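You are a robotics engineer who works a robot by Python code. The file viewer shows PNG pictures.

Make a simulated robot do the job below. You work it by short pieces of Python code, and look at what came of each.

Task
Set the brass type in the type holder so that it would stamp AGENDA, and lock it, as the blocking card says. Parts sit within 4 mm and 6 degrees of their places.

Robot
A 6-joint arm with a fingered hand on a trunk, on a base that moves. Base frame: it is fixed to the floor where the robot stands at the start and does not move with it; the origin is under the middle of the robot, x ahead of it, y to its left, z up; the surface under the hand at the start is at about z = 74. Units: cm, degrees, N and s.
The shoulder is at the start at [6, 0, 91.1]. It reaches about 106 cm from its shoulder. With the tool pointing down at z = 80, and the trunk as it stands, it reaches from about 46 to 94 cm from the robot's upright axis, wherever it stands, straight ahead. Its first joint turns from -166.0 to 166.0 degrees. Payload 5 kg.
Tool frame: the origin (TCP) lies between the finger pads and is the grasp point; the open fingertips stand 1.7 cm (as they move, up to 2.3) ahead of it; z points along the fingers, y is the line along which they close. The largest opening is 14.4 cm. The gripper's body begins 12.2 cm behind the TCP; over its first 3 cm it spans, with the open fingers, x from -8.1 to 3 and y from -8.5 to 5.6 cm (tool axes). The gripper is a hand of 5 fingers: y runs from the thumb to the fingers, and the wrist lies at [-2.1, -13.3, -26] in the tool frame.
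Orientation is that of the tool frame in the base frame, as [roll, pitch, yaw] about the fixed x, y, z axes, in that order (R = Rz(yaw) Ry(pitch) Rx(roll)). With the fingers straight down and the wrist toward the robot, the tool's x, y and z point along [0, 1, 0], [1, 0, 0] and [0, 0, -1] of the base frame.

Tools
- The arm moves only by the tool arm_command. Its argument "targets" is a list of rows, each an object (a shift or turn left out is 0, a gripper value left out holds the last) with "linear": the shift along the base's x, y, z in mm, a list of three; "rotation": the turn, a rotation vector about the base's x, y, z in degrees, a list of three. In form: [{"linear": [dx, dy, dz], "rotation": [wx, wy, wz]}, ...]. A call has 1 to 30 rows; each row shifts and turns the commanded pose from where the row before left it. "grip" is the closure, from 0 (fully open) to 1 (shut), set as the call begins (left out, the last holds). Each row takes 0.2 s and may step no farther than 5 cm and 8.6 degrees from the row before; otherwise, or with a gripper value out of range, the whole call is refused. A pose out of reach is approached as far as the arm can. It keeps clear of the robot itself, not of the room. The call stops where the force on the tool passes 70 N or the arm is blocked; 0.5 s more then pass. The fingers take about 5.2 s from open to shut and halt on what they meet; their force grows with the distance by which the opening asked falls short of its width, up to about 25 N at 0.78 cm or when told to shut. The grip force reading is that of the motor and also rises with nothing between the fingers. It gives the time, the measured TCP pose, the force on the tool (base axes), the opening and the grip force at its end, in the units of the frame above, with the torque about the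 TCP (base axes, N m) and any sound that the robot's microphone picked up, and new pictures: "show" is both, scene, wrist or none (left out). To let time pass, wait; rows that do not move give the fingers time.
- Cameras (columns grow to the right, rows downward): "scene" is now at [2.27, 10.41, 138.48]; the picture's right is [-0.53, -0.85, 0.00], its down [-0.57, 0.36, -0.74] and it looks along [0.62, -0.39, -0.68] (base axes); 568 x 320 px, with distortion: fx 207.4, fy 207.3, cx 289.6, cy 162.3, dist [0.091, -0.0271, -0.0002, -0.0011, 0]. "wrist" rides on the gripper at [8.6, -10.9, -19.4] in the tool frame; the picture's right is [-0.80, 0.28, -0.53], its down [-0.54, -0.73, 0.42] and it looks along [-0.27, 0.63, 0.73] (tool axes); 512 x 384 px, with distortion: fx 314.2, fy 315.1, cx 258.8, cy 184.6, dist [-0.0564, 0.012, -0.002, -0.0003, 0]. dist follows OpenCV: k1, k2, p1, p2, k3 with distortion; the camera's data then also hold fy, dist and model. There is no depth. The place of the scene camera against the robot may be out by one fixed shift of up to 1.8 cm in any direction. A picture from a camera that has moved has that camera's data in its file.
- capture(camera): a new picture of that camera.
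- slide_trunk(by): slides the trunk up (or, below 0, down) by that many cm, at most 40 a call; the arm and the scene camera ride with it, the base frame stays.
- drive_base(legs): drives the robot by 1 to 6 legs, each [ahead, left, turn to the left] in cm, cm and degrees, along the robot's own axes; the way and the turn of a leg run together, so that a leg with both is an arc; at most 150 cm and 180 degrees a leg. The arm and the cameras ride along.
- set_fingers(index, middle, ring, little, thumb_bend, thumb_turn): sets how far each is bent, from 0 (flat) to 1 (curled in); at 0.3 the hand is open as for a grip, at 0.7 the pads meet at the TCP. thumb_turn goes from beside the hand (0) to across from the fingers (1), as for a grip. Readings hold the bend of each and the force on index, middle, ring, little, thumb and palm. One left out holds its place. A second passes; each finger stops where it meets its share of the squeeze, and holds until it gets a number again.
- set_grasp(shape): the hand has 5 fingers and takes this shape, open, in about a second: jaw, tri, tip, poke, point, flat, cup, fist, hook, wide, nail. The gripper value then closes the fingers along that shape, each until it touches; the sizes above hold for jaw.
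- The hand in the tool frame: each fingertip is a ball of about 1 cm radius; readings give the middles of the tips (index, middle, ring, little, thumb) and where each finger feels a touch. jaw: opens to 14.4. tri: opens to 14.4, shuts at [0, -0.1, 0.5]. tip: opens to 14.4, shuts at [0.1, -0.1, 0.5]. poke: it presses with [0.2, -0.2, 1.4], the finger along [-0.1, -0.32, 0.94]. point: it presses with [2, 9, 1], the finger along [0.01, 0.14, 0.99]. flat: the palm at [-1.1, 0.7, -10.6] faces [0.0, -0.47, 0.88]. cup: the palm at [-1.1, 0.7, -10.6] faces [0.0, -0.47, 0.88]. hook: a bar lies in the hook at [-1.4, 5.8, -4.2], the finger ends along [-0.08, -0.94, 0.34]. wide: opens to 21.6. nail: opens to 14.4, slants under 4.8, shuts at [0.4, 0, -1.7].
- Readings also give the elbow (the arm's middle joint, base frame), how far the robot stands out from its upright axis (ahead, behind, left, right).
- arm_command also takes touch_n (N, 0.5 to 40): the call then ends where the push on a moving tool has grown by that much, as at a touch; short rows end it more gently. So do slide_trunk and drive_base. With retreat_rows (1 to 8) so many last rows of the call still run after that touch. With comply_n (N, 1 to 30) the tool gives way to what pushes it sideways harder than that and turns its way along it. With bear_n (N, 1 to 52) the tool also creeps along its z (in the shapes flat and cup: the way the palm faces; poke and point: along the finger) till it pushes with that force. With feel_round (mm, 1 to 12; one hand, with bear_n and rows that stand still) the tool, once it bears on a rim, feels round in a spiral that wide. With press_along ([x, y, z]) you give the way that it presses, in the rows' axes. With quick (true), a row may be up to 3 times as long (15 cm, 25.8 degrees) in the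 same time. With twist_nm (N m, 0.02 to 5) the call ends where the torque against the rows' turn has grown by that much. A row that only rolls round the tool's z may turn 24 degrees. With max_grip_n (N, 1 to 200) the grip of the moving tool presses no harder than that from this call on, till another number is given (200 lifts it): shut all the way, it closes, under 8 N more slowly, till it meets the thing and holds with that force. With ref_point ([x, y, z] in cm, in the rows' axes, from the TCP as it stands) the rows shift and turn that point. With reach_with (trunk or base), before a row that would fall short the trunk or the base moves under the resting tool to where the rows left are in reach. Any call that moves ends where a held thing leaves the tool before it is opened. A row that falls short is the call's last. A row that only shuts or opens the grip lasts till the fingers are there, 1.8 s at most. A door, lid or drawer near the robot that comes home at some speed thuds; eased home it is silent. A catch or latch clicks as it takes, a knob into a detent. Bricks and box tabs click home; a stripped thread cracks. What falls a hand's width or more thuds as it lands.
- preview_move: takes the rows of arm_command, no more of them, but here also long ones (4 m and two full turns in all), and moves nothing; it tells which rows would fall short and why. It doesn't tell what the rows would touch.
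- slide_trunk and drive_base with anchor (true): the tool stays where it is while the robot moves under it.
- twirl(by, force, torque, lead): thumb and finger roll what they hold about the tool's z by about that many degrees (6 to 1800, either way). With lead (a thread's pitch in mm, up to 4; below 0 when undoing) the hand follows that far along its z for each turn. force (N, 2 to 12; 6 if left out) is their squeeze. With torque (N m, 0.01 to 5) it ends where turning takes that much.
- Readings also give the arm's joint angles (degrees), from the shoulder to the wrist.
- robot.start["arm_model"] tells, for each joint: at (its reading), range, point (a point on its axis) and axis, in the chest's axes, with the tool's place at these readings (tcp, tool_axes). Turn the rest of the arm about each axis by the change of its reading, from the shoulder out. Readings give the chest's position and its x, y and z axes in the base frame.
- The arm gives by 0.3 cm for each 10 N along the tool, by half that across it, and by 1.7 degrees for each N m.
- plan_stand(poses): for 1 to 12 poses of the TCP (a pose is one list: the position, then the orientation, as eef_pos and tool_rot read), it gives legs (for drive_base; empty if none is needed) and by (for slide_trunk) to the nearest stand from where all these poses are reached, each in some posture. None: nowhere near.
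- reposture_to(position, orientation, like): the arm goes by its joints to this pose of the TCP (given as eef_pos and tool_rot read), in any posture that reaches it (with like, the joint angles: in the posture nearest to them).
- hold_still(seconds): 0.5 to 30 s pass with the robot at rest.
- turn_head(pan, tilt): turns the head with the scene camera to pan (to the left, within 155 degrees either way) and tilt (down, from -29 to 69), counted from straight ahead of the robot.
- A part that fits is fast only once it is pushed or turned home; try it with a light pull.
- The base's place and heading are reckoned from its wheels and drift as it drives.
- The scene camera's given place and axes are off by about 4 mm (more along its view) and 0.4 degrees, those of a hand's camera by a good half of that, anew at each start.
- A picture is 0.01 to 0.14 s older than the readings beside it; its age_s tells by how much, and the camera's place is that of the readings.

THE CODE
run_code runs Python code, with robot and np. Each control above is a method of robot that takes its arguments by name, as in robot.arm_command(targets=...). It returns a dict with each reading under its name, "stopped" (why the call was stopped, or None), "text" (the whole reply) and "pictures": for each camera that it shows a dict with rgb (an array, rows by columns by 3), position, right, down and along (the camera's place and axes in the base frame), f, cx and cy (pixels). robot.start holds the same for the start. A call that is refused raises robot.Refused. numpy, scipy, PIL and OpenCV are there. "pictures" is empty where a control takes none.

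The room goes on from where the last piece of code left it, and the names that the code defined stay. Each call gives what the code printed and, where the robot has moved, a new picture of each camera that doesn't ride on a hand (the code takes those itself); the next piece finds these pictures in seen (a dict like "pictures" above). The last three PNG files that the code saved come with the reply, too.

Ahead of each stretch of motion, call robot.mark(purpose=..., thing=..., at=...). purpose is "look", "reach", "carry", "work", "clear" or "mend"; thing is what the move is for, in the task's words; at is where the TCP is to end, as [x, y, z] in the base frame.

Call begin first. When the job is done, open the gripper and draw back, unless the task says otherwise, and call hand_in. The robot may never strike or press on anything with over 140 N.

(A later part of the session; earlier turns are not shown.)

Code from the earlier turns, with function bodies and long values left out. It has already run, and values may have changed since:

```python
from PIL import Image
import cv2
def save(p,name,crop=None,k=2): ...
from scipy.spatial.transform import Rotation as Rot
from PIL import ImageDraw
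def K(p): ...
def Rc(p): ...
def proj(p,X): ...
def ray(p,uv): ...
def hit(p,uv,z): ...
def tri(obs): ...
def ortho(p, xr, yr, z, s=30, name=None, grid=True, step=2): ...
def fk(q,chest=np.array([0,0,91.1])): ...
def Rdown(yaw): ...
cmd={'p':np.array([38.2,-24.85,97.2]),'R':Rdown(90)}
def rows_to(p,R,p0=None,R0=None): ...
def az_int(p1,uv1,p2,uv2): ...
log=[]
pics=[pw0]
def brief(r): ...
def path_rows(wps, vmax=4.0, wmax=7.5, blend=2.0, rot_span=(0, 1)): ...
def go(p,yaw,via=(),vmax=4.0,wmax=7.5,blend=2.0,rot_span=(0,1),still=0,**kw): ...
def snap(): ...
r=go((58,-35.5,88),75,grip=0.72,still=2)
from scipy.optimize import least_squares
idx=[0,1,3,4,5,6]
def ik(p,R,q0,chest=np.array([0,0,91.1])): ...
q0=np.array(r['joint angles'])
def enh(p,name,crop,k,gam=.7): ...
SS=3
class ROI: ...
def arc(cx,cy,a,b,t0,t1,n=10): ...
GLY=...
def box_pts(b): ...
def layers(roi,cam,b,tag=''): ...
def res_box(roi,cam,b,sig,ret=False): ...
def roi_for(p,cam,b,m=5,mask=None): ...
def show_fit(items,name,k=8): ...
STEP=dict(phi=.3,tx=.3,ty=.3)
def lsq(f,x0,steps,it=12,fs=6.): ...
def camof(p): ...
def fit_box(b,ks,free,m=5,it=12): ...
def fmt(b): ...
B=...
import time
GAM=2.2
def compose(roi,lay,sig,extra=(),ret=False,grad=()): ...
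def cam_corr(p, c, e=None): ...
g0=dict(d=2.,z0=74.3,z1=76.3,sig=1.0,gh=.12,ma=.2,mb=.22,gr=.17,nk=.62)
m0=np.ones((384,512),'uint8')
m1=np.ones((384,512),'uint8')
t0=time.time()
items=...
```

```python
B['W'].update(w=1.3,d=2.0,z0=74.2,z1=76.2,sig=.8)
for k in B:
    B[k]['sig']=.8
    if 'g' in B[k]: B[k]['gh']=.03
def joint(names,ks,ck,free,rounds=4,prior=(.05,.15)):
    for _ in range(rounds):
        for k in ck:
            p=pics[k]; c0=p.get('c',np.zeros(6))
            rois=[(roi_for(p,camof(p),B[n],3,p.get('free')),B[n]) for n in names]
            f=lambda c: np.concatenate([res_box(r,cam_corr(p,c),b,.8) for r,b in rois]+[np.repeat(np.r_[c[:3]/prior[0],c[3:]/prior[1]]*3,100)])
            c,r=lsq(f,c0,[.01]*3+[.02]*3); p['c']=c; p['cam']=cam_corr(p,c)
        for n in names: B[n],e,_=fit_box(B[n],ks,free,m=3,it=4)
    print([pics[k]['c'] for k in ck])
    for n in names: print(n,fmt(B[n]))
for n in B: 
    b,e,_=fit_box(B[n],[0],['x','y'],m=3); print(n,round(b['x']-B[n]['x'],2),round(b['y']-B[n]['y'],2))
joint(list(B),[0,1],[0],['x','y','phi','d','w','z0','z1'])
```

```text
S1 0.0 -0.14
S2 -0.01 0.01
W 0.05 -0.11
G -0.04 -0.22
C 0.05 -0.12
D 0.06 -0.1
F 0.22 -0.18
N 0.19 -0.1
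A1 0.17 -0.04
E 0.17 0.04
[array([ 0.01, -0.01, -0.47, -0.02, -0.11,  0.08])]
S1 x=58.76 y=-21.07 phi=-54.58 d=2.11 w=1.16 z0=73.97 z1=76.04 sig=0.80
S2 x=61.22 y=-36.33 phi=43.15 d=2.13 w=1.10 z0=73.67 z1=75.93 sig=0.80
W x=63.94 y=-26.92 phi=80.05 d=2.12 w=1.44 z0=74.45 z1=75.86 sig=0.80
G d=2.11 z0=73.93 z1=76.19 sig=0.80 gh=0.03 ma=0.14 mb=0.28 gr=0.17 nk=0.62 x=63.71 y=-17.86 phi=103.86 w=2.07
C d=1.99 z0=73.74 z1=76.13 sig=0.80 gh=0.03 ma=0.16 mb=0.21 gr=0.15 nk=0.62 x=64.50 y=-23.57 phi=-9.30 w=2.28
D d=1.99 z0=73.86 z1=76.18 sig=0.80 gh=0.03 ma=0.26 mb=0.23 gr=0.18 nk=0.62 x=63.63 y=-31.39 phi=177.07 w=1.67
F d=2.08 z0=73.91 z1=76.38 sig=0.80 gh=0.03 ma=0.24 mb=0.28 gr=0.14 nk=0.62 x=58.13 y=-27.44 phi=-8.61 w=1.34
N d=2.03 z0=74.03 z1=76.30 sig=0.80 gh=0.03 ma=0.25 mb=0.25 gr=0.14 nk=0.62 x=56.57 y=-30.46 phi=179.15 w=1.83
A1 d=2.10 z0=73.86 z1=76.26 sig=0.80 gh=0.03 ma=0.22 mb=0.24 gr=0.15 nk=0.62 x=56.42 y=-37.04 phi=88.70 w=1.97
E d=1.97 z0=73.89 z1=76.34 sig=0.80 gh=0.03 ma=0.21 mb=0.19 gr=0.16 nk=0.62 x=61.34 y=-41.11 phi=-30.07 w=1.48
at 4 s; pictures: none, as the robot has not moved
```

```python
OBS={}  # (pic, name) -> uv
def obs_box(k,n,name=None,free=('x','y'),m=3):
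    b=B[n]
    for mm in (6,m): b,e,it=fit_box(b,[k],list(free),m=mm)
    OBS[(k,name or n)]=proj(camof(pics[k]),[b['x'],b['y'],b['z1']])[0]
    return b,e,it
for k in (0,1):
    for n in B:
        if k==0 and n in('D','E'): continue
        obs_box(k,n)
def corner(k,uv,w=4):
    g=cv2.cvtColor(np.asarray(pics[k]['rgb']).astype('uint8'),cv2.COLOR_RGB2GRAY)
    return cv2.cornerSubPix(g,np.array([[uv]],'float32'),(w,w),(1,1),(3,40,.001))[0,0].astype(float)
OBS[(0,'cardTR')]=corner(0,(1307/3,328/3)); OBS[(1,'cardTR')]=corner(1,(1268/3,159/3))
OBS[(0,'coverBL')]=corner(0,(613/3,181/3)); OBS[(1,'coverBL')]=corner(1,(46/3,79/3))
OBS[(0,'coverBR')]=corner(0,(753/3,310/3)); OBS[(1,'coverBR')]=corner(1,(374/3,276/3))
OBS[(0,'trayBL')]=np.array([30+853/5-.5,100+108/5-.5]); OBS[(1,'trayBL')]=np.array([102/3-.5,421/3-.5])
HE=np.zeros(6); PT={}
def ba(verbose=True,sp=.03,sr=.08,pix=.3):
    global HE
    names=sorted({n for k,n in OBS if sum(1 for kk,nn in OBS if nn==n)>1}); ks=sorted({k for k,n in OBS if n in names})
    for n in names:
        if n not in PT: PT[n]=tri([(camof(pics[k]),OBS[(k,n)]) for k in ks if (k,n) in OBS])[0]
    x0=np.r_[HE,np.concatenate([pics[k].get('e',np.zeros(6)) for k in ks]),np.concatenate([PT[n] for n in names])]
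    ob={k:([i for i,n in enumerate(names) if (k,n) in OBS],np.array([OBS[(k,n)] for n in names if (k,n) in OBS])) for k in ks}
    def f(x,split=False):
        he=x[:6]; E=x[6:6+6*len(ks)].reshape(-1,6); X=x[6+6*len(ks):].reshape(-1,3); out=[]
        for j,k in enumerate(ks):
            d=(proj(cam_corr(pics[k],he+E[j]),X[ob[k][0]])-ob[k][1]); out.append(d)
        if split: return out
        d=np.concatenate(out).ravel()/pix; d=np.sign(d)*np.sqrt(2*4*(np.sqrt(1+d*d/4)-1)+1e-12)
        return np.r_[d,he[:3]/.25,he[3:]/.25,(E[:,:3]/sp).ravel(),(E[:,3:]/sr).ravel()]
    s=least_squares(f,x0,diff_step=None,x_scale=1.0); x=s.x; sd=np.sqrt(np.diag(np.linalg.inv(s.jac.T@s.jac)))
    HE=x[:6]
    for j,k in enumerate(ks): pics[k]['e']=x[6+6*j:12+6*j]
    for p in pics: p['cam']=cam_corr(p,HE+p.get('e',np.zeros(6)))
    for i,n in enumerate(names): PT[n]=x[6+6*len(ks)+3*i:][:3]
    if verbose:
        print('HE',HE,'sd',sd[:6])
        for k,d in zip(ks,f(x,True)): print(' pic',k,'e',pics[k]['e'],'rms',np.sqrt((d**2).mean()).round(2),'worst',names[ob[k][0][np.abs(d).max(1).argmax()]],np.abs(d).max().round(2))
        for i,n in enumerate(names): print('  ',n,PT[n],sd[6+6*len(ks)+3*i:][:3])
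ba()
def tips_world(r):
    return np.array(r['fingertips'])@Rot.from_euler('xyz',r['tool_rot'],degrees=True).as_matrix().T+r['eef_pos']
def draw_tips(p,name,crop=(200,190,300,330),k=8):
    im=enh(p,None,crop,k,.6); d=ImageDraw.Draw(im); T=tips_world(p['r'])[[0,4]]; c=camof(p)
    for t in T:
        v=t-c['position']; v/=np.linalg.norm(v); a=np.cross(v,[0,0,1]);a/=np.linalg.norm(a);b=np.cross(v,a)
        uv=(proj(c,[t+a*np.cos(x)+b*np.sin(x) for x in np.linspace(0,6.283,40)])+.5-crop[:2])*k
        d.line([tuple(q) for q in uv],fill=(0,255,0))
    im.save(name)
draw_tips(pics[1],'a.png')
```

```text
HE [ 0.03  0.04 -0.    0.21  0.29  0.01] sd [0.25 0.24 0.24 0.18 0.17 0.23]
 pic 0 e [ 0.01 -0.   -0.    0.04  0.02  0.05] rms 0.23 worst trayBL 0.97
 pic 1 e [-0.01  0.    0.   -0.01  0.01 -0.05] rms 0.08 worst trayBL 0.28
   A1 [ 56.37 -36.93  77.05] [0.26 0.26 0.31]
   C [ 64.17 -23.77  77.11] [0.3  0.28 0.34]
   F [ 58.03 -27.54  77.16] [0.27 0.27 0.31]
   G [ 63.46 -18.2   77.01] [0.3  0.29 0.32]
   N [ 56.51 -30.5   77.06] [0.26 0.26 0.31]
   S1 [ 58.64 -21.32  76.81] [0.28 0.28 0.31]
   S2 [ 61.03 -36.22  76.81] [0.28 0.26 0.33]
   W [ 63.67 -27.03  76.76] [0.3  0.27 0.35]
   cardTR [ 85.21 -51.69  97.59] [0.72 0.53 0.35]
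   coverBL [ 78.1  -10.93  78.3 ] [0.39 0.33 0.36]
   coverBR [ 76.1  -22.7   78.32] [0.41 0.29 0.4 ]
   trayBL [ 68.58 -16.71  74.39] [0.33 0.3  0.35]
at 4 s; pictures: a.png
```

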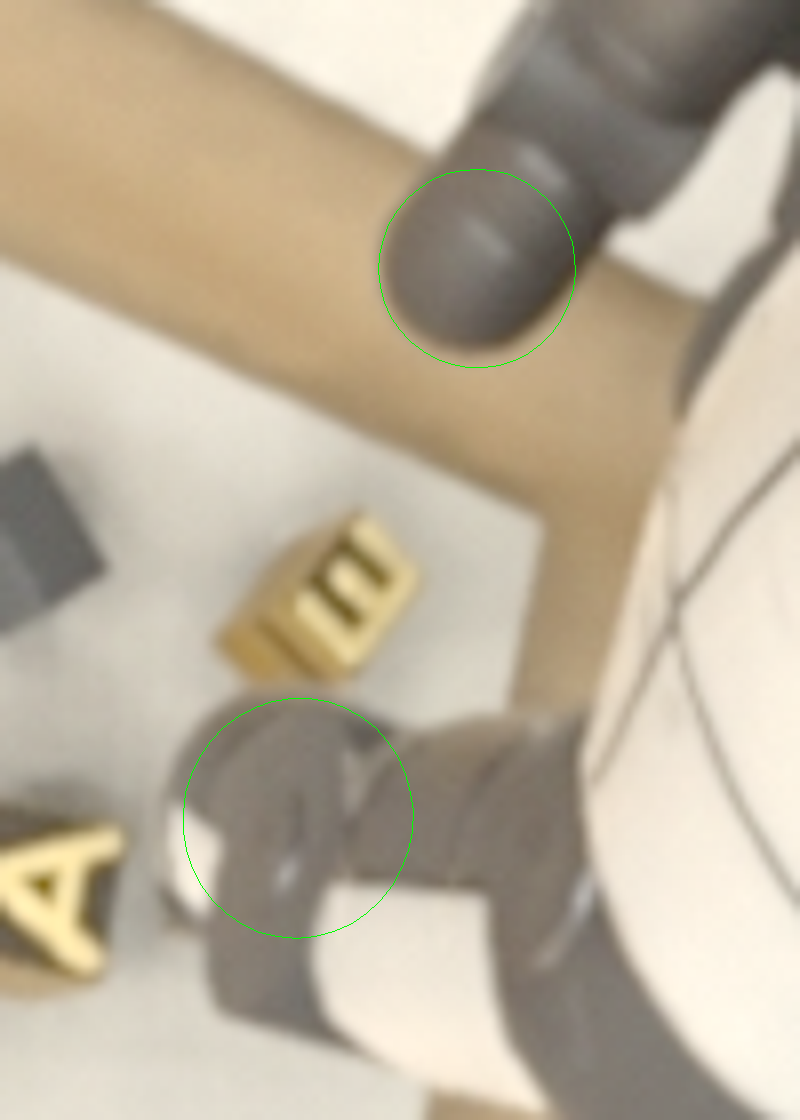

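```python
TH=np.radians(-9.0); UH=np.array([np.cos(TH),np.sin(TH),0]); VH=np.array([-np.sin(TH),np.cos(TH),0])
def check(p,yaw,via=(),**kw):
    R=Rdown(yaw) if np.isscalar(yaw) else yaw
    rows=path_rows(list(via)+[(p,R)],**kw); print(len(rows),'rows;',robot.preview_move(targets=rows)['text'].split('\n')[0])
    q=np.array(log[-1]['joint angles']); P=cmd['p'].copy(); Rr=cmd['R']; ch=np.array([0,0,log[-1]['chest position'][2]]); Q=[q[idx]]; vm=[]
    for r in rows:
        P=P+np.array(r['linear'])/10; Rr=Rot.from_rotvec(r['rotation'],degrees=True)*Rr
        q,e=ik(P,Rr,q,ch); Q.append(q[idx]); pts=fk(q,ch)[2]
        hand=Rr.apply([[-8.2,4,-7],[-8.2,-5,-18],[-4,5.8,-7],[3.4,5.8,-7],[3.4,-7.4,-8],[8.6+3,-10.9-2,-19.4]])+P
        vm.append([(pts@VH).min()+38.5,(hand@VH).min()+38.5])
    Q=np.array(Q); print(' q end',Q[-1].round(0),'max step',np.abs(np.diff(Q,axis=0)).max(0).round(0),'min q5',Q[:,4].min().round(0),'wall gap (joint axes, hand)',np.min(vm,0))
check((61.0,-36.2,81.5),-47)
robot.mark(purpose='reach',thing='grey spacer',at=[61.0,-36.2,76.8])
r=go((61.0,-36.2,81.5),-47,grip=0.76,still=1)
pw=snap(); save(pw,'a.png',k=3)
ortho(pw,(50,70),(-46,-22),77,s=50,name='b.png')
```

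```text
18 rows; every row is in reach
 q end [ 22.  44.  60. -71. 114.  81.] max step [ 2.  4.  6. 11.  7. 17.] min q5 35.0 wall gap (joint axes, hand) [11.92  3.36]
t 7.7 pos [61.14, -36.17, 81.54] rot [179.8, -0.2, -47.0] F [0.5, 0.1, 0.1] w 3.23 gf 0.0 ff [0.0, 0.0, 0.0, 0.1, 0.1, 0.1] stop None
    fingertips: [[-0.05, 2.74, 0.59], [-1.23, -0.58, -6.69], [-3.58, -1.03, -7.8], [-5.22, -1.29, -8.93], [-0.01, -2.91, 0.48]]
    joint angles: [21.8, 43.8, 0.0, 60.3, -70.7, 113.7, 81.3]
    joints allow a turn about the tool's z of: [20.0, -90.0]
at 8 s; pictures: scene, a.png, b.png
```

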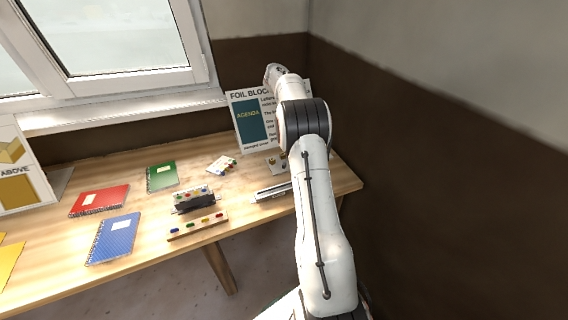

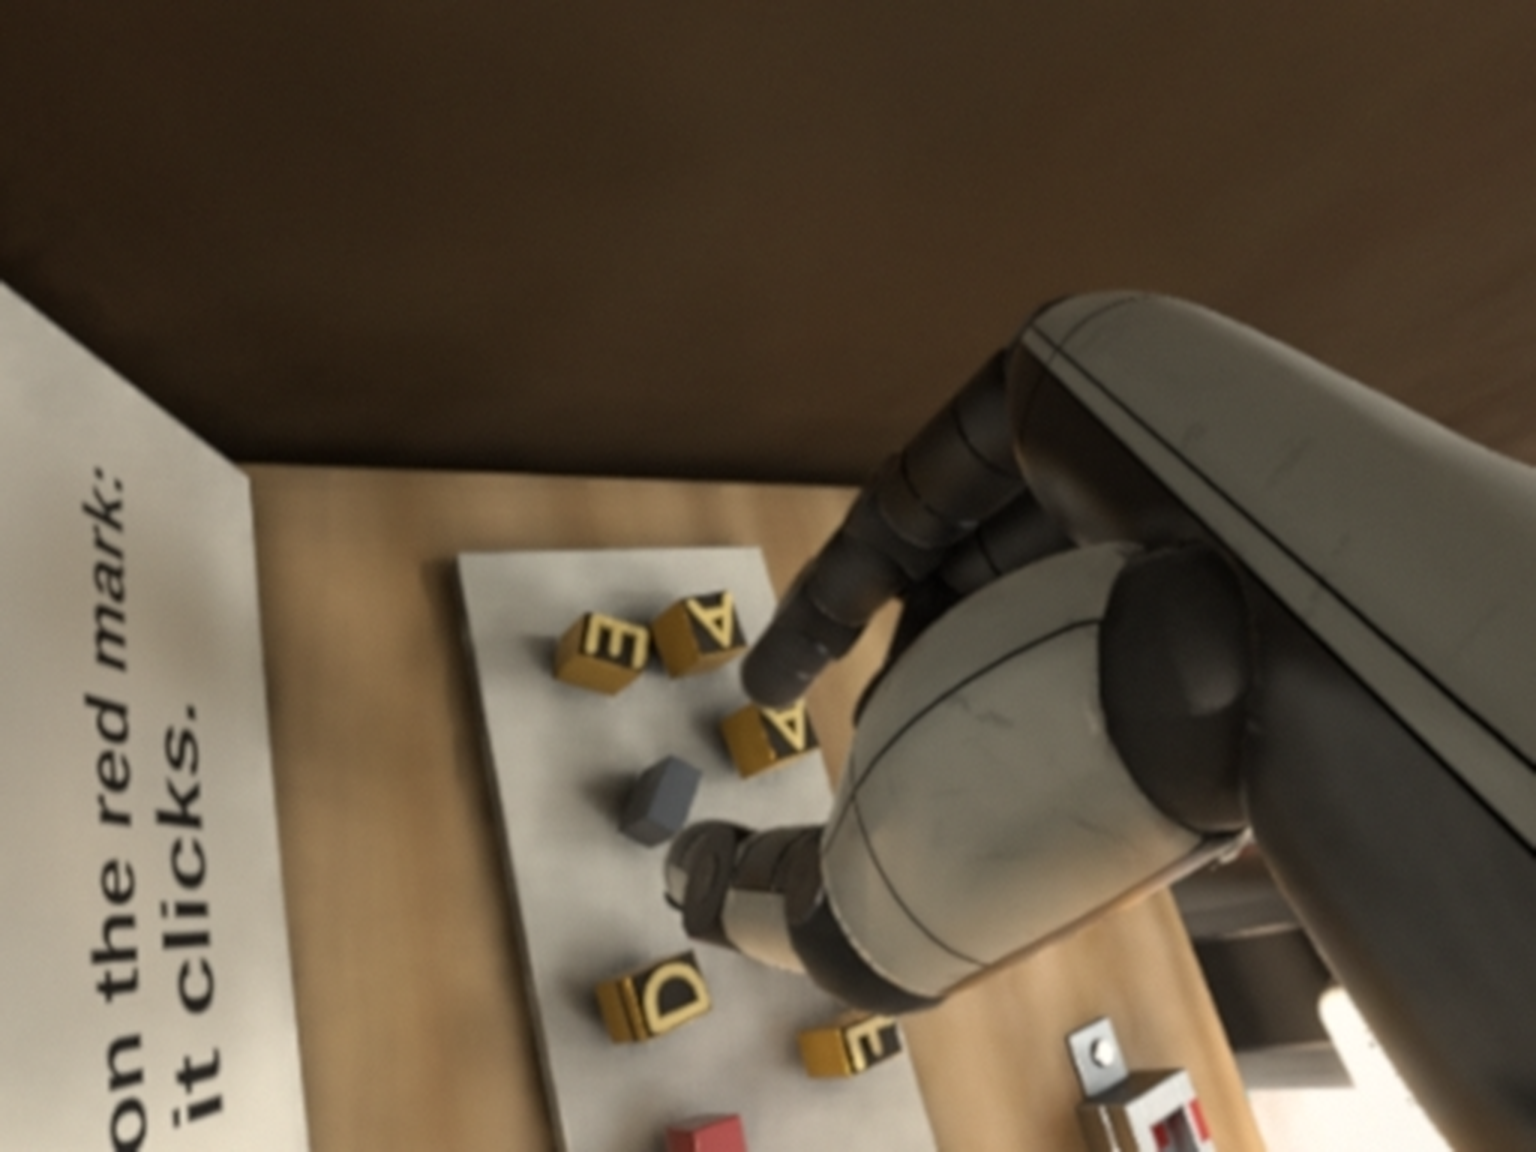

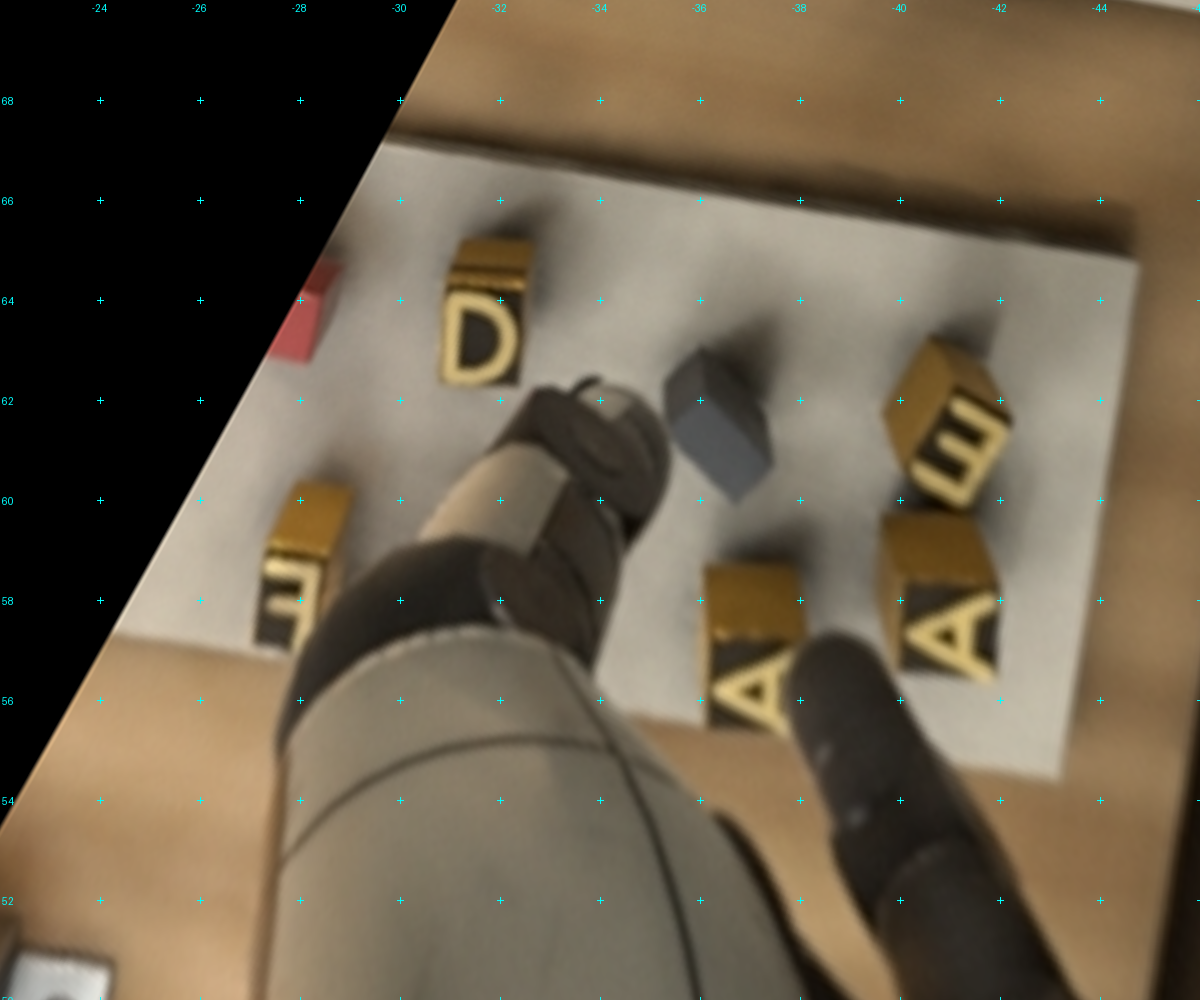

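```python
def hand_mask(p,grow=0.25):
    # free pixels: away from the index, the thumb and the hand's body
    c=camof(p); r=p['r']; R=Rot.from_euler('xyz',r['tool_rot'],degrees=True); T=np.array(r['fingertips']); m=np.ones((384,512),'uint8')
    for t,rad,far,wid in ((T[0],.92,(335,135),20),(T[4],1.15,(285,303),26)):
        X=R.apply(t)+r['eef_pos']; uv=proj(c,X)[0]; pr=(rad+grow)*c['f']/np.linalg.norm(X-c['position'])*1.05
        for a in np.linspace(0,1,30): cv2.circle(m,tuple(np.round(uv*(1-a)+np.array(far)*a).astype(int).tolist()),int(round(pr*(1-a)+(wid+3)*a)),0,-1)
    cv2.circle(m,(int(uv[0])+3,int(uv[1])+14),16,0,-1)
    cv2.fillPoly(m,[np.array([(330,110),(282,232),(266,290),(268,330),(290,348),(390,305),(430,384),(512,384),(512,130),(380,90)])],0)
    return m>0
pics[2]['free']=hand_mask(pics[2],.15)
B['A2']=dict(B['A1'],x=57.4,y=-40.9,phi=87)
def sync():
    for n in B:
        if n in PT:
            dz=PT[n][2]-B[n]['z1']; B[n].update(x=PT[n][0],y=PT[n][1],z1=PT[n][2],z0=B[n]['z0']+dz)
sync()
for n in ('D','E','A2'):
    B[n].update(z1=77.05,z0=74.6)
B['D'].update(x=63.3,y=-31.5);B['E'].update(x=61.05,y=-41.0)
items=[]
for n in ('D','E','A2','A1','S2','F'):
    b,e,it=obs_box(2,n,free=('x','y','phi')); print(n,fmt(b),round(e,1)); items+=it
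    if n=='A2': B[n]=b
show_fit(items,'a.png',5)
OBS[(1,'trayBR')]=np.array([804/3-.5,765/3-.5]);OBS[(2,'trayBR')]=np.array([458/3-.5,553/3-.5])
OBS[(1,'trayFR')]=np.array([745/3-.5,1053/3-.5]);OBS[(2,'trayFR')]=np.array([760/3-.5,546/3-.5])
ba()
draw_tips(pics[2],'b.png')
```

```text
D d=1.99 z0=74.60 z1=77.05 sig=0.80 gh=0.03 ma=0.26 mb=0.23 gr=0.18 nk=0.62 x=63.25 y=-31.62 phi=175.71 w=1.67 10.2
E d=1.97 z0=74.60 z1=77.05 sig=0.80 gh=0.03 ma=0.21 mb=0.19 gr=0.16 nk=0.62 x=61.06 y=-41.17 phi=-32.03 w=1.48 22.2
A2 d=2.10 z0=74.60 z1=77.05 sig=0.80 gh=0.03 ma=0.22 mb=0.24 gr=0.15 nk=0.62 x=57.36 y=-41.01 phi=86.19 w=1.97 15.2
A1 d=2.10 z0=74.65 z1=77.05 sig=0.80 gh=0.03 ma=0.22 mb=0.24 gr=0.15 nk=0.62 x=56.24 y=-37.18 phi=87.03 w=1.97 14.4
S2 x=60.83 y=-36.45 phi=45.86 d=2.13 w=1.10 z0=74.55 z1=76.81 sig=0.80 8.6
F d=2.08 z0=74.69 z1=77.16 sig=0.80 gh=0.03 ma=0.24 mb=0.28 gr=0.14 nk=0.62 x=58.00 y=-27.84 phi=-6.11 w=1.34 12.6
HE [ 0.04  0.13 -0.05  0.08  0.3  -0.18] sd [0.16 0.13 0.2  0.15 0.14 0.19]
 pic 0 e [ 0.01 -0.01 -0.    0.06  0.02  0.05] rms 0.23 worst trayBL 0.97
 pic 1 e [-0.    0.01 -0.   -0.02  0.03 -0.07] rms 0.09 worst trayBL 0.28
 pic 2 e [-0.01  0.    0.01 -0.02 -0.02  0.  ] rms 0.06 worst trayFR 0.17
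   A1 [ 56.15 -36.99  77.16] [0.05 0.05 0.29]
   C [ 63.93 -23.85  77.13] [0.12 0.07 0.33]
   D [ 63.14 -31.44  77.13] [0.06 0.05 0.29]
   E [ 60.99 -40.97  77.18] [0.06 0.06 0.3 ]
   F [ 57.82 -27.63  77.18] [0.06 0.06 0.28]
   G [ 63.21 -18.3   77.02] [0.12 0.09 0.31]
   N [ 56.3  -30.58  77.11] [0.08 0.07 0.3 ]
   S1 [ 58.41 -21.42  76.84] [0.09 0.07 0.3 ]
   S2 [ 60.77 -36.26  76.95] [0.05 0.05 0.29]
   W [ 63.43 -27.11  76.79] [0.12 0.07 0.34]
   cardTR [ 85.16 -51.74  97.54] [0.66 0.48 0.34]
   coverBL [ 77.81 -11.03  78.24] [0.24 0.14 0.35]
   coverBR [ 75.81 -22.78  78.32] [0.27 0.1  0.39]
   trayBL [ 68.31 -16.82  74.4 ] [0.16 0.1  0.34]
   trayBR [ 63.77 -45.43  75.01] [0.06 0.08 0.31]
   trayFR [ 52.41 -43.77  74.91] [0.07 0.07 0.31]
at 8 s; pictures: a.png, b.png
```

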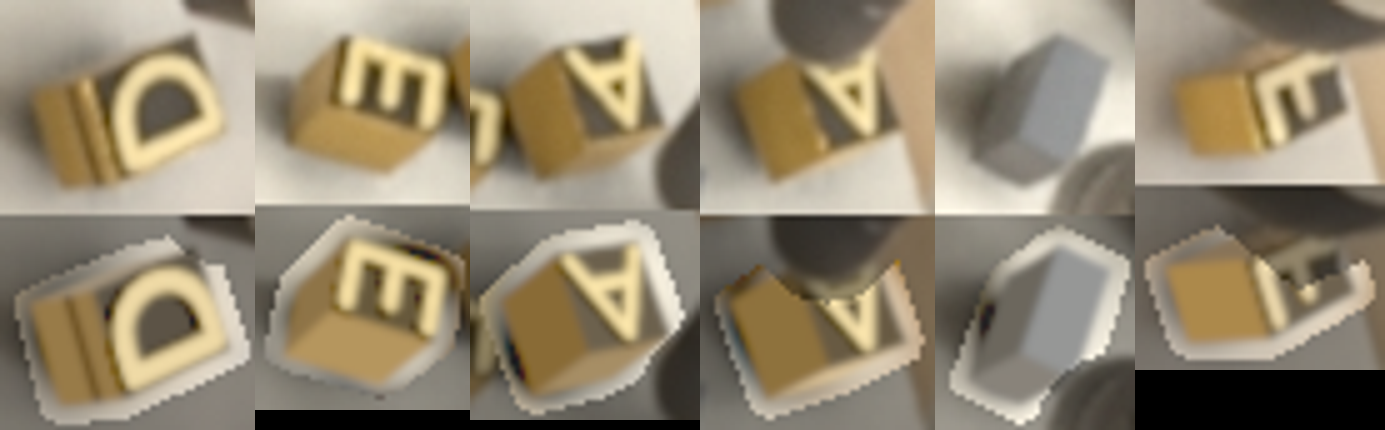

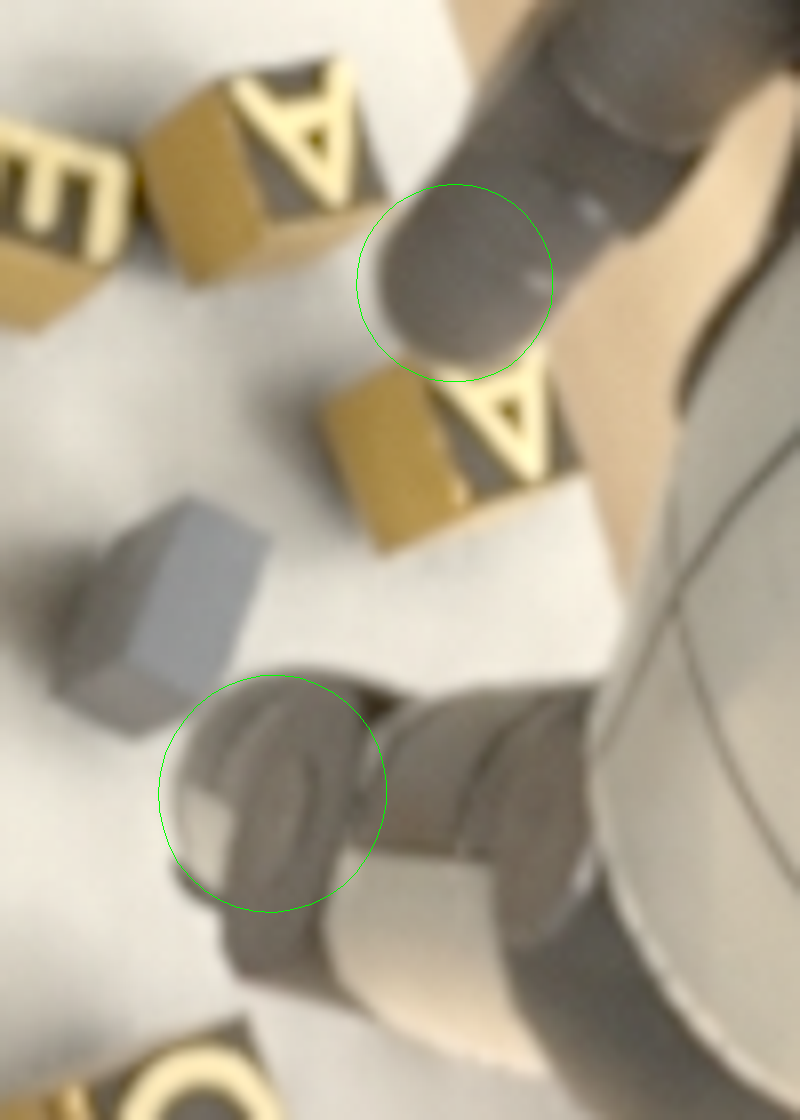

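```python
pics[0]['cmd_p']=np.array([38.2,-24.85,97.2]); pics[0]['cmd_R']=Rdown(90)
Rref=Rc(pics[0])@Rdown(90).as_matrix()
def posecheck():
    for p in pics:
        R=Rot.from_euler('xyz',p['r']['tool_rot'],degrees=True).as_matrix(); Rm=p['cmd_R'].as_matrix()
        Rt=Rc(p).T@Rref; tc=p['position']-Rt@np.array([8.67,-10.92,-19.36])
        print('read-cmd',np.array(p['r']['eef_pos'])-p['cmd_p'],Rot.from_matrix(R@Rm.T).as_rotvec(degrees=True),'cam-cmd',tc-p['cmd_p'],Rot.from_matrix(Rt@Rm.T).as_rotvec(degrees=True))
posecheck()
sync(); B['A2'].update(x=57.3,y=-40.8,z1=77.15,z0=74.8)
items=[]
for n in B:
    ks=[k for k in range(3) if (k,n) in OBS]
    fr=['x','y','phi','d','w','z0']+(['z1'] if len(ks)>1 else [])+(['ma','mb','gr'] if 'g' in B[n] else [])
    for _ in range(2): B[n],e,it=fit_box(B[n],ks,fr,m=2)
    print(n,fmt(B[n]),round(e,1))
    if n in('S2','W','A2'): items+=it
show_fit(items,'a.png',7)
```

```text
read-cmd [-0.02 -0.02  0.03] [ 0.  -0.1  0.1] cam-cmd [ 0. -0. -0.] [ 0.  0. -0.]
read-cmd [-0.02 -0.05  0.12] [-0.17  0.15  0.2 ] cam-cmd [0.05 0.03 0.15] [-0.08  0.11  0.22]
read-cmd [0.14 0.03 0.04] [-0.28  0.01 -0.  ] cam-cmd [-0.   -0.01  0.23] [-0.39 -0.02 -0.04]
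S1 x=58.42 y=-21.42 phi=-54.41 d=2.05 w=1.13 z0=74.80 z1=76.82 sig=0.80 3.5
S2 x=60.78 y=-36.25 phi=44.51 d=2.07 w=1.15 z0=74.80 z1=76.95 sig=0.80 5.6
W x=63.44 y=-27.12 phi=79.81 d=2.05 w=1.37 z0=75.37 z1=76.76 sig=0.80 4.5
G d=2.05 z0=74.80 z1=77.08 sig=0.80 gh=0.03 ma=0.12 mb=0.28 gr=0.12 nk=0.62 x=63.21 y=-18.30 phi=104.07 w=2.00 6.9
C d=1.89 z0=74.72 z1=77.13 sig=0.80 gh=0.03 ma=0.09 mb=0.19 gr=0.16 nk=0.62 x=63.93 y=-23.83 phi=-9.75 w=2.13 8.1
D d=1.96 z0=74.77 z1=77.14 sig=0.80 gh=0.03 ma=0.21 mb=0.23 gr=0.15 nk=0.62 x=63.15 y=-31.44 phi=176.74 w=1.57 6.9
F d=1.94 z0=74.79 z1=77.13 sig=0.80 gh=0.03 ma=0.21 mb=0.24 gr=0.15 nk=0.62 x=57.83 y=-27.61 phi=-7.81 w=1.28 7.2
N d=1.99 z0=74.95 z1=77.10 sig=0.80 gh=0.03 ma=0.24 mb=0.25 gr=0.14 nk=0.62 x=56.30 y=-30.58 phi=179.28 w=1.78 4.4
A1 d=2.09 z0=74.74 z1=77.16 sig=0.80 gh=0.03 ma=0.20 mb=0.26 gr=0.15 nk=0.62 x=56.15 y=-36.99 phi=88.19 w=1.90 9.1
E d=2.02 z0=74.85 z1=77.20 sig=0.80 gh=0.03 ma=0.20 mb=0.26 gr=0.15 nk=0.62 x=60.97 y=-40.98 phi=-32.04 w=1.46 15.0
A2 d=1.96 z0=74.76 z1=77.15 sig=0.80 gh=0.03 ma=0.14 mb=0.21 gr=0.15 nk=0.62 x=57.26 y=-40.83 phi=86.44 w=1.80 11.0
at 8 s; pictures: a.png
```

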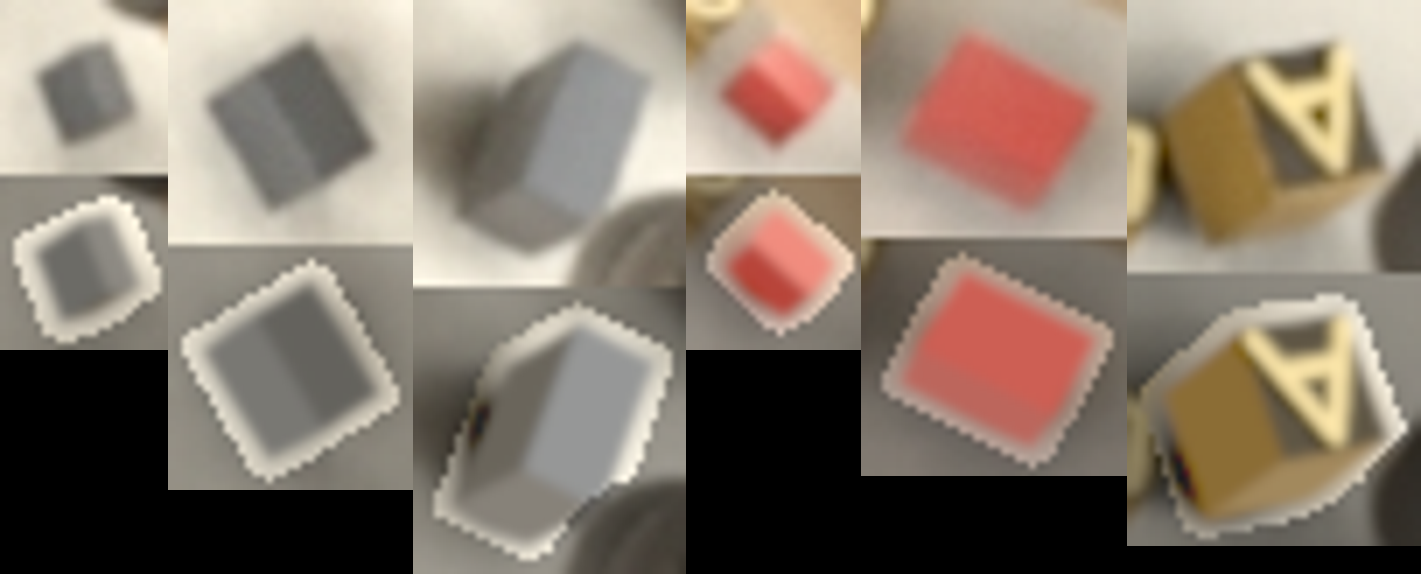

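```python
c0,c2=camof(pics[0]),camof(pics[2])
print(tri([(c0,(30+722/5-.5,100+563/5-.5)),(c2,(1122/3-.5,1102/3-.5))]))
print(tri([(c0,(30+643/5-.5,100+660/5-.5)),(c2,(1186/3-.5,1070/3-.5))]))
print(tri([(c0,(30+741/5-.5,100+655/5-.5)),(c2,(1066/3-.5,1035/3-.5))]))
enh(pics[2],'a.png',(345,330,415,384),16); enh(pics[0],'b.png',(120,190,190,250),16); enh(pics[0],'c.png',(38,125,108,185),16,1.0)
```

```text
(array([ 48.69, -20.85,  76.43]), [array([0.2, 0.2]), array([0.1, 0.3])])
(array([ 44.99, -20.18,  76.59]), [array([-0.4, -0.6]), array([-0.3, -1. ])])
(array([ 47.63, -22.86,  74.28]), [array([0., 0.]), array([-0., -0.])])
at 8 s; pictures: a.png, b.png, c.png
```

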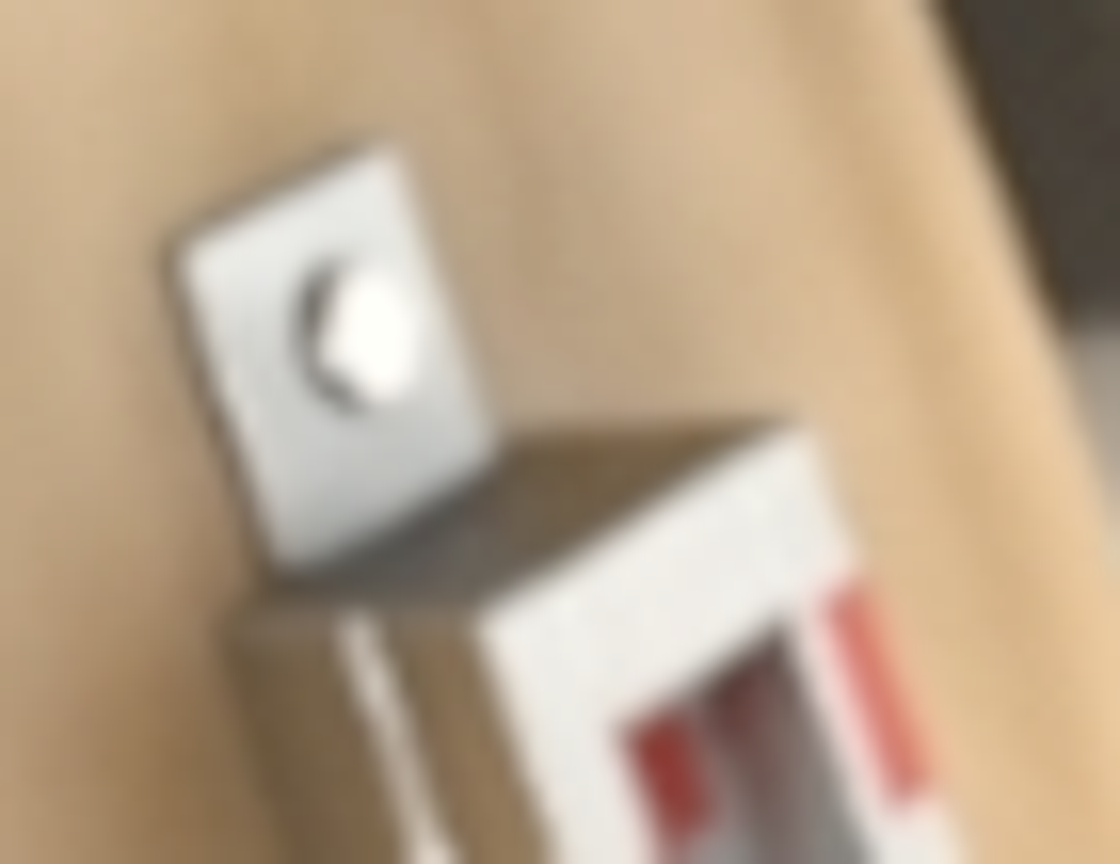

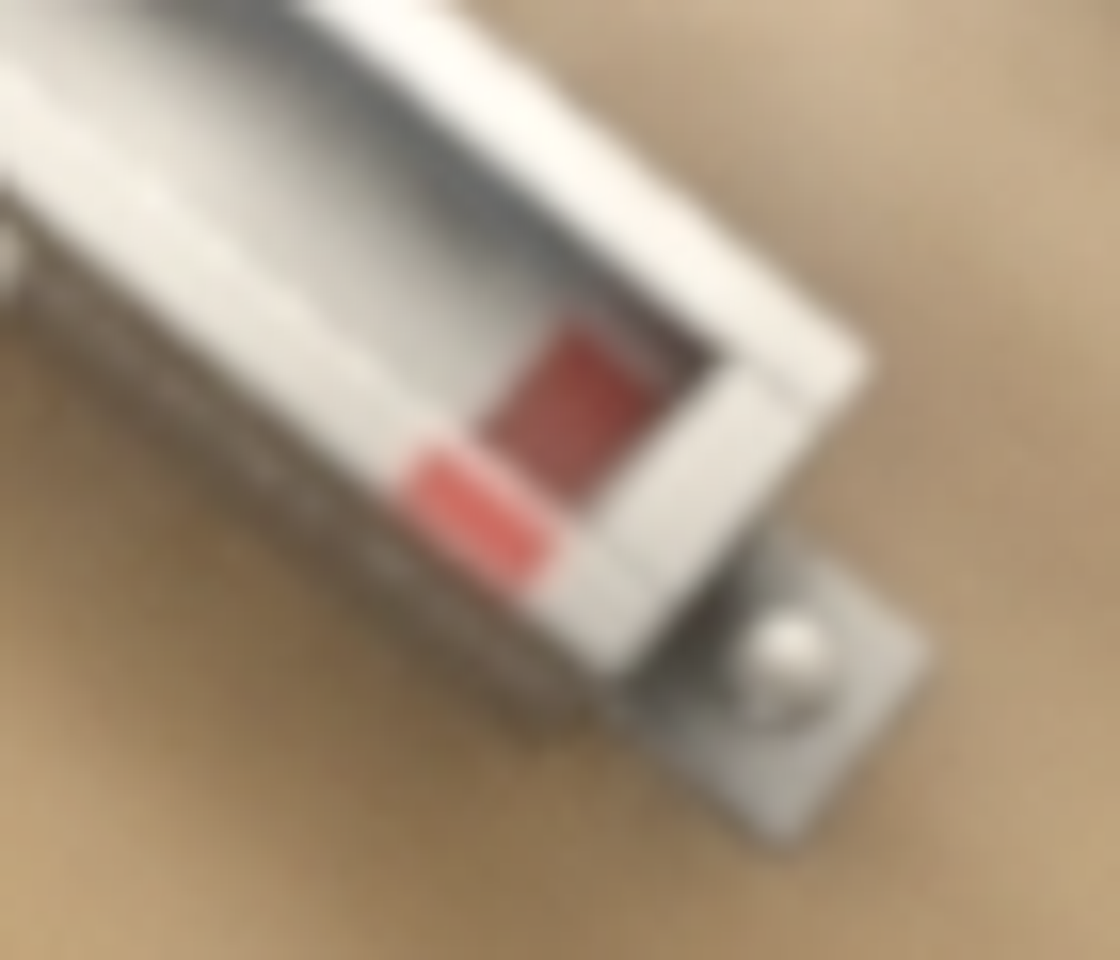

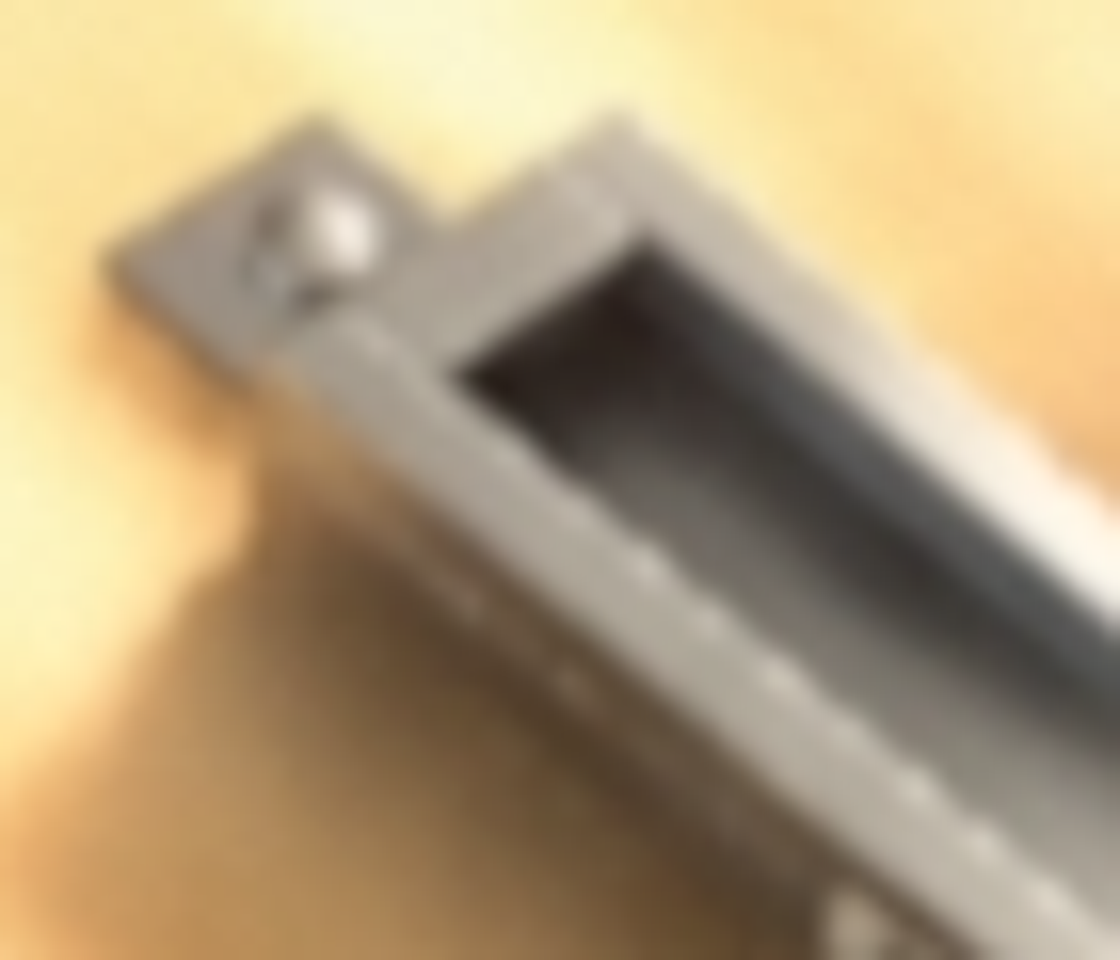

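```python
CT=np.array([8.64,-10.88,-19.37])
toolcam={**{k:pics[0][k] for k in ('f','fy','cx','cy','dist','rgb')},'position':CT,'right':Rref[0],'down':Rref[1],'along':Rref[2]}
TIPOBS=[(np.array([.05,2.93,.53]),np.array([258.5,221.9])),(np.array([.02,2.73,.55]),np.array([258.0,223.75]))]
for he in (np.zeros(6),HE):
    print([proj(cam_corr(toolcam,he),X)[0]-uv for X,uv in TIPOBS])
def tool_of(p):
    # tool pose that goes with the picture's (corrected) camera
    c=camof(p); t=cam_corr(toolcam,HE); R=Rc(c).T@Rc(t); R=Rot.from_matrix(R).as_matrix(); return c['position']-R@t['position'],R
import inspect
def ba(verbose=True,sp=.03,sr=.06,pix=.3):
    global HE
    names=sorted({n for k,n in OBS if sum(1 for kk,nn in OBS if nn==n)>1}); ks=sorted({k for k,n in OBS if n in names})
    for n in names:
        if n not in PT: PT[n]=tri([(camof(pics[k]),OBS[(k,n)]) for k in ks if (k,n) in OBS])[0]
    x0=np.r_[HE,np.concatenate([pics[k].get('e',np.zeros(6)) for k in ks]),np.concatenate([PT[n] for n in names])]
    ob={k:([i for i,n in enumerate(names) if (k,n) in OBS],np.array([OBS[(k,n)] for n in names if (k,n) in OBS])) for k in ks}
    def f(x,split=False):
        he=x[:6]; E=x[6:6+6*len(ks)].reshape(-1,6); X=x[6+6*len(ks):].reshape(-1,3); out=[]
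        for j,k in enumerate(ks):
            d=(proj(cam_corr(pics[k],he+E[j]),X[ob[k][0]])-ob[k][1]); out.append(d)
        if split: return out
        d=np.concatenate(out).ravel()/pix; d=d/(1+d*d/4)**.25
        tp=np.concatenate([proj(cam_corr(toolcam,he),X)[0]-uv for X,uv in TIPOBS])/1.0
        return np.r_[d,tp,he[:3]/.25,he[3:]/.25,(E[:,:3]/sp).ravel(),(E[:,3:]/sr).ravel()]
    s=least_squares(f,x0); x=s.x; sd=np.sqrt(np.diag(np.linalg.inv(s.jac.T@s.jac)))
    HE=x[:6]
    for j,k in enumerate(ks): pics[k]['e']=x[6+6*j:12+6*j]
    for p in pics: p['cam']=cam_corr(p,HE+p.get('e',np.zeros(6)))
    for i,n in enumerate(names): PT[n]=x[6+6*len(ks)+3*i:][:3]
    if verbose:
        print('HE',HE,'sd',sd[:6])
        for k,d in zip(ks,f(x,True)): print(' pic',k,'e',pics[k]['e'],'rms',np.sqrt((d**2).mean()).round(2),'worst',names[ob[k][0][np.abs(d).max(1).argmax()]],np.abs(d).max().round(2))
        for i,n in enumerate(names): print('  ',n,PT[n],sd[6+6*len(ks)+3*i:][:3])
z16=lambda o,u,v: np.array([o[0]+u/16-.5,o[1]+v/16-.5])
OBS[(0,'hBR')]=z16((120,190),875,357); OBS[(2,'hBR')]=z16((345,330),470,617)
OBS[(0,'hFR')]=z16((120,190),610,685); OBS[(2,'hFR')]=z16((345,330),805,418)
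OBS[(0,'mark')]=z16((120,190),478,517); OBS[(2,'mark')]=z16((345,330),880,692)
OBS[(0,'earB')]=z16((120,190),938,655); OBS[(2,'earB')]=z16((345,330),168,243)
OBS[(0,'earF')]=z16((120,190),785,853); OBS[(2,'earF')]=z16((345,330),392,138)
del OBS[(0,'trayBL')]
ba(); sync()
def snap():
    p=robot.capture(camera='wrist')['pictures']['wrist']; p['cmd_p']=cmd['p'].copy(); p['cmd_R']=cmd['R']; p['r']=log[-1]; p['cam']=cam_corr(p,HE); pics.append(p); p['free']=hand_mask(p,.12)
    t,R=tool_of(p); print('pic',len(pics)-1,'tool by camera - cmd',t-cmd['p'],Rot.from_matrix(R@cmd['R'].as_matrix().T).as_rotvec(degrees=True)); return p
def hand_mask(p,grow=0.25):
    c=cam_corr(toolcam,HE); T=np.array(p['r']['fingertips']); m=np.ones((384,512),'uint8')
    for X,rad,far,wid in ((T[0],.9,(335,135),20),(T[4],1.08,(285,303),26)):
        uv=proj(c,X)[0]; pr=(rad+grow)*c['f']/np.linalg.norm(X-c['position'])*1.04
        for a in np.linspace(0,1,30): cv2.circle(m,tuple(np.round(uv*(1-a)+np.array(far)*a).astype(int).tolist()),int(round(pr*(1-a)+(wid+3)*a)),0,-1)
    cv2.circle(m,(int(uv[0])+5,int(uv[1])+12),15,0,-1)
    cv2.fillPoly(m,[np.array([(330,110),(282,232),(266,290),(268,330),(290,348),(390,305),(430,384),(512,384),(512,130),(380,90)])],0)
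    return m>0
print(tool_of(pics[2])[0]-cmd['p'])
```

```text
[array([2.  , 0.26]), array([1.96, 0.66])]
[array([-0.29, -0.99]), array([-0.33, -0.61])]
HE [ 0.08  0.15 -0.02  0.14  0.22 -0.22] sd [0.08 0.08 0.13 0.13 0.13 0.18]
 pic 0 e [ 0.01 -0.01 -0.    0.01  0.05  0.06] rms 0.18 worst hFR 0.62
 pic 1 e [ 0.01  0.01 -0.01 -0.03  0.03 -0.04] rms 0.08 worst trayFR 0.21
 pic 2 e [-0.01  0.02  0.01 -0.   -0.05 -0.04] rms 0.13 worst hFR 0.42
   A1 [ 56.17 -37.01  77.15] [0.04 0.04 0.11]
   C [ 63.96 -23.86  77.09] [0.11 0.07 0.2 ]
   D [ 63.14 -31.46  77.15] [0.05 0.05 0.12]
   E [ 61.01 -40.98  77.19] [0.05 0.05 0.12]
   F [ 57.82 -27.65  77.18] [0.06 0.05 0.11]
   G [ 63.23 -18.3   76.99] [0.11 0.08 0.19]
   N [ 56.31 -30.6   77.09] [0.07 0.06 0.17]
   S1 [ 58.42 -21.43  76.82] [0.09 0.07 0.17]
   S2 [ 60.78 -36.27  76.96] [0.05 0.04 0.12]
   W [ 63.47 -27.12  76.73] [0.12 0.07 0.23]
   cardTR [ 85.   -51.59  97.58] [0.62 0.45 0.24]
   coverBL [ 77.83 -11.01  78.23] [0.22 0.13 0.23]
   coverBR [ 75.88 -22.77  78.25] [0.26 0.09 0.28]
   earB [ 47.66 -22.92  74.31] [0.08 0.06 0.12]
   earF [ 45.25 -22.51  74.45] [0.08 0.07 0.12]
   hBR [ 48.74 -20.86  76.47] [0.08 0.07 0.12]
   hFR [ 44.9  -20.22  76.54] [0.09 0.07 0.12]
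   mark [ 45.52 -18.62  76.61] [0.09 0.07 0.12]
   trayBR [ 63.79 -45.43  75.01] [0.06 0.07 0.14]
   trayFR [ 52.43 -43.79  74.9 ] [0.06 0.07 0.14]
[0.07 0.   0.19]
at 8 s; pictures: none, as the robot has not moved
```

```python
r=go((60.72,-36.26,76.87),-45.5,vmax=2,still=1)
p=snap()
def in_tool(p,b):
    t,R=tool_of(p); X=(np.array([b['x'],b['y'],b['z1']])-t)@R; h=np.array([np.cos(np.radians(b['phi'])),np.sin(np.radians(b['phi'])),0])@R
    return X,(np.degrees(np.arctan2(h[0],h[1]))+90)%180-90
b,e,it=fit_box(B['S2'],[len(pics)-1],['x','y','phi'],m=4); print(fmt(b),e,in_tool(p,b))
show_fit(it,'b.png'); enh(p,'a.png',(190,190,310,330),8,.6)
```

```text
t 9.2 pos [60.68, -36.27, 76.79] rot [-179.9, 0.2, -45.7] F [-0.8, -0.4, 1.1] w 3.23 gf 0.0 ff [0.0, 0.0, 0.1, 0.0, 0.0, 0.0] stop None
    fingertips: [[-0.05, 2.74, 0.59], [-1.23, -0.58, -6.69], [-3.58, -1.03, -7.8], [-5.22, -1.29, -8.93], [-0.01, -2.91, 0.48]]
    joint angles: [22.1, 44.9, 0.0, 65.1, -66.8, 105.6, 87.0]
    joints allow a turn about the tool's z of: [40.0, -90.0]
pic 3 tool by camera - cmd [ 0.1  -0.06  0.06] [-0.03  0.   -0.23]
x=61.86 y=-35.20 phi=69.01 d=2.07 w=1.15 z0=74.81 z1=76.96 sig=0.80 4.794606660932544 (array([-0.07, -1.52, -0.03]), np.float64(24.736324131637417))
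at 9 s; pictures: scene, b.png, a.png
```

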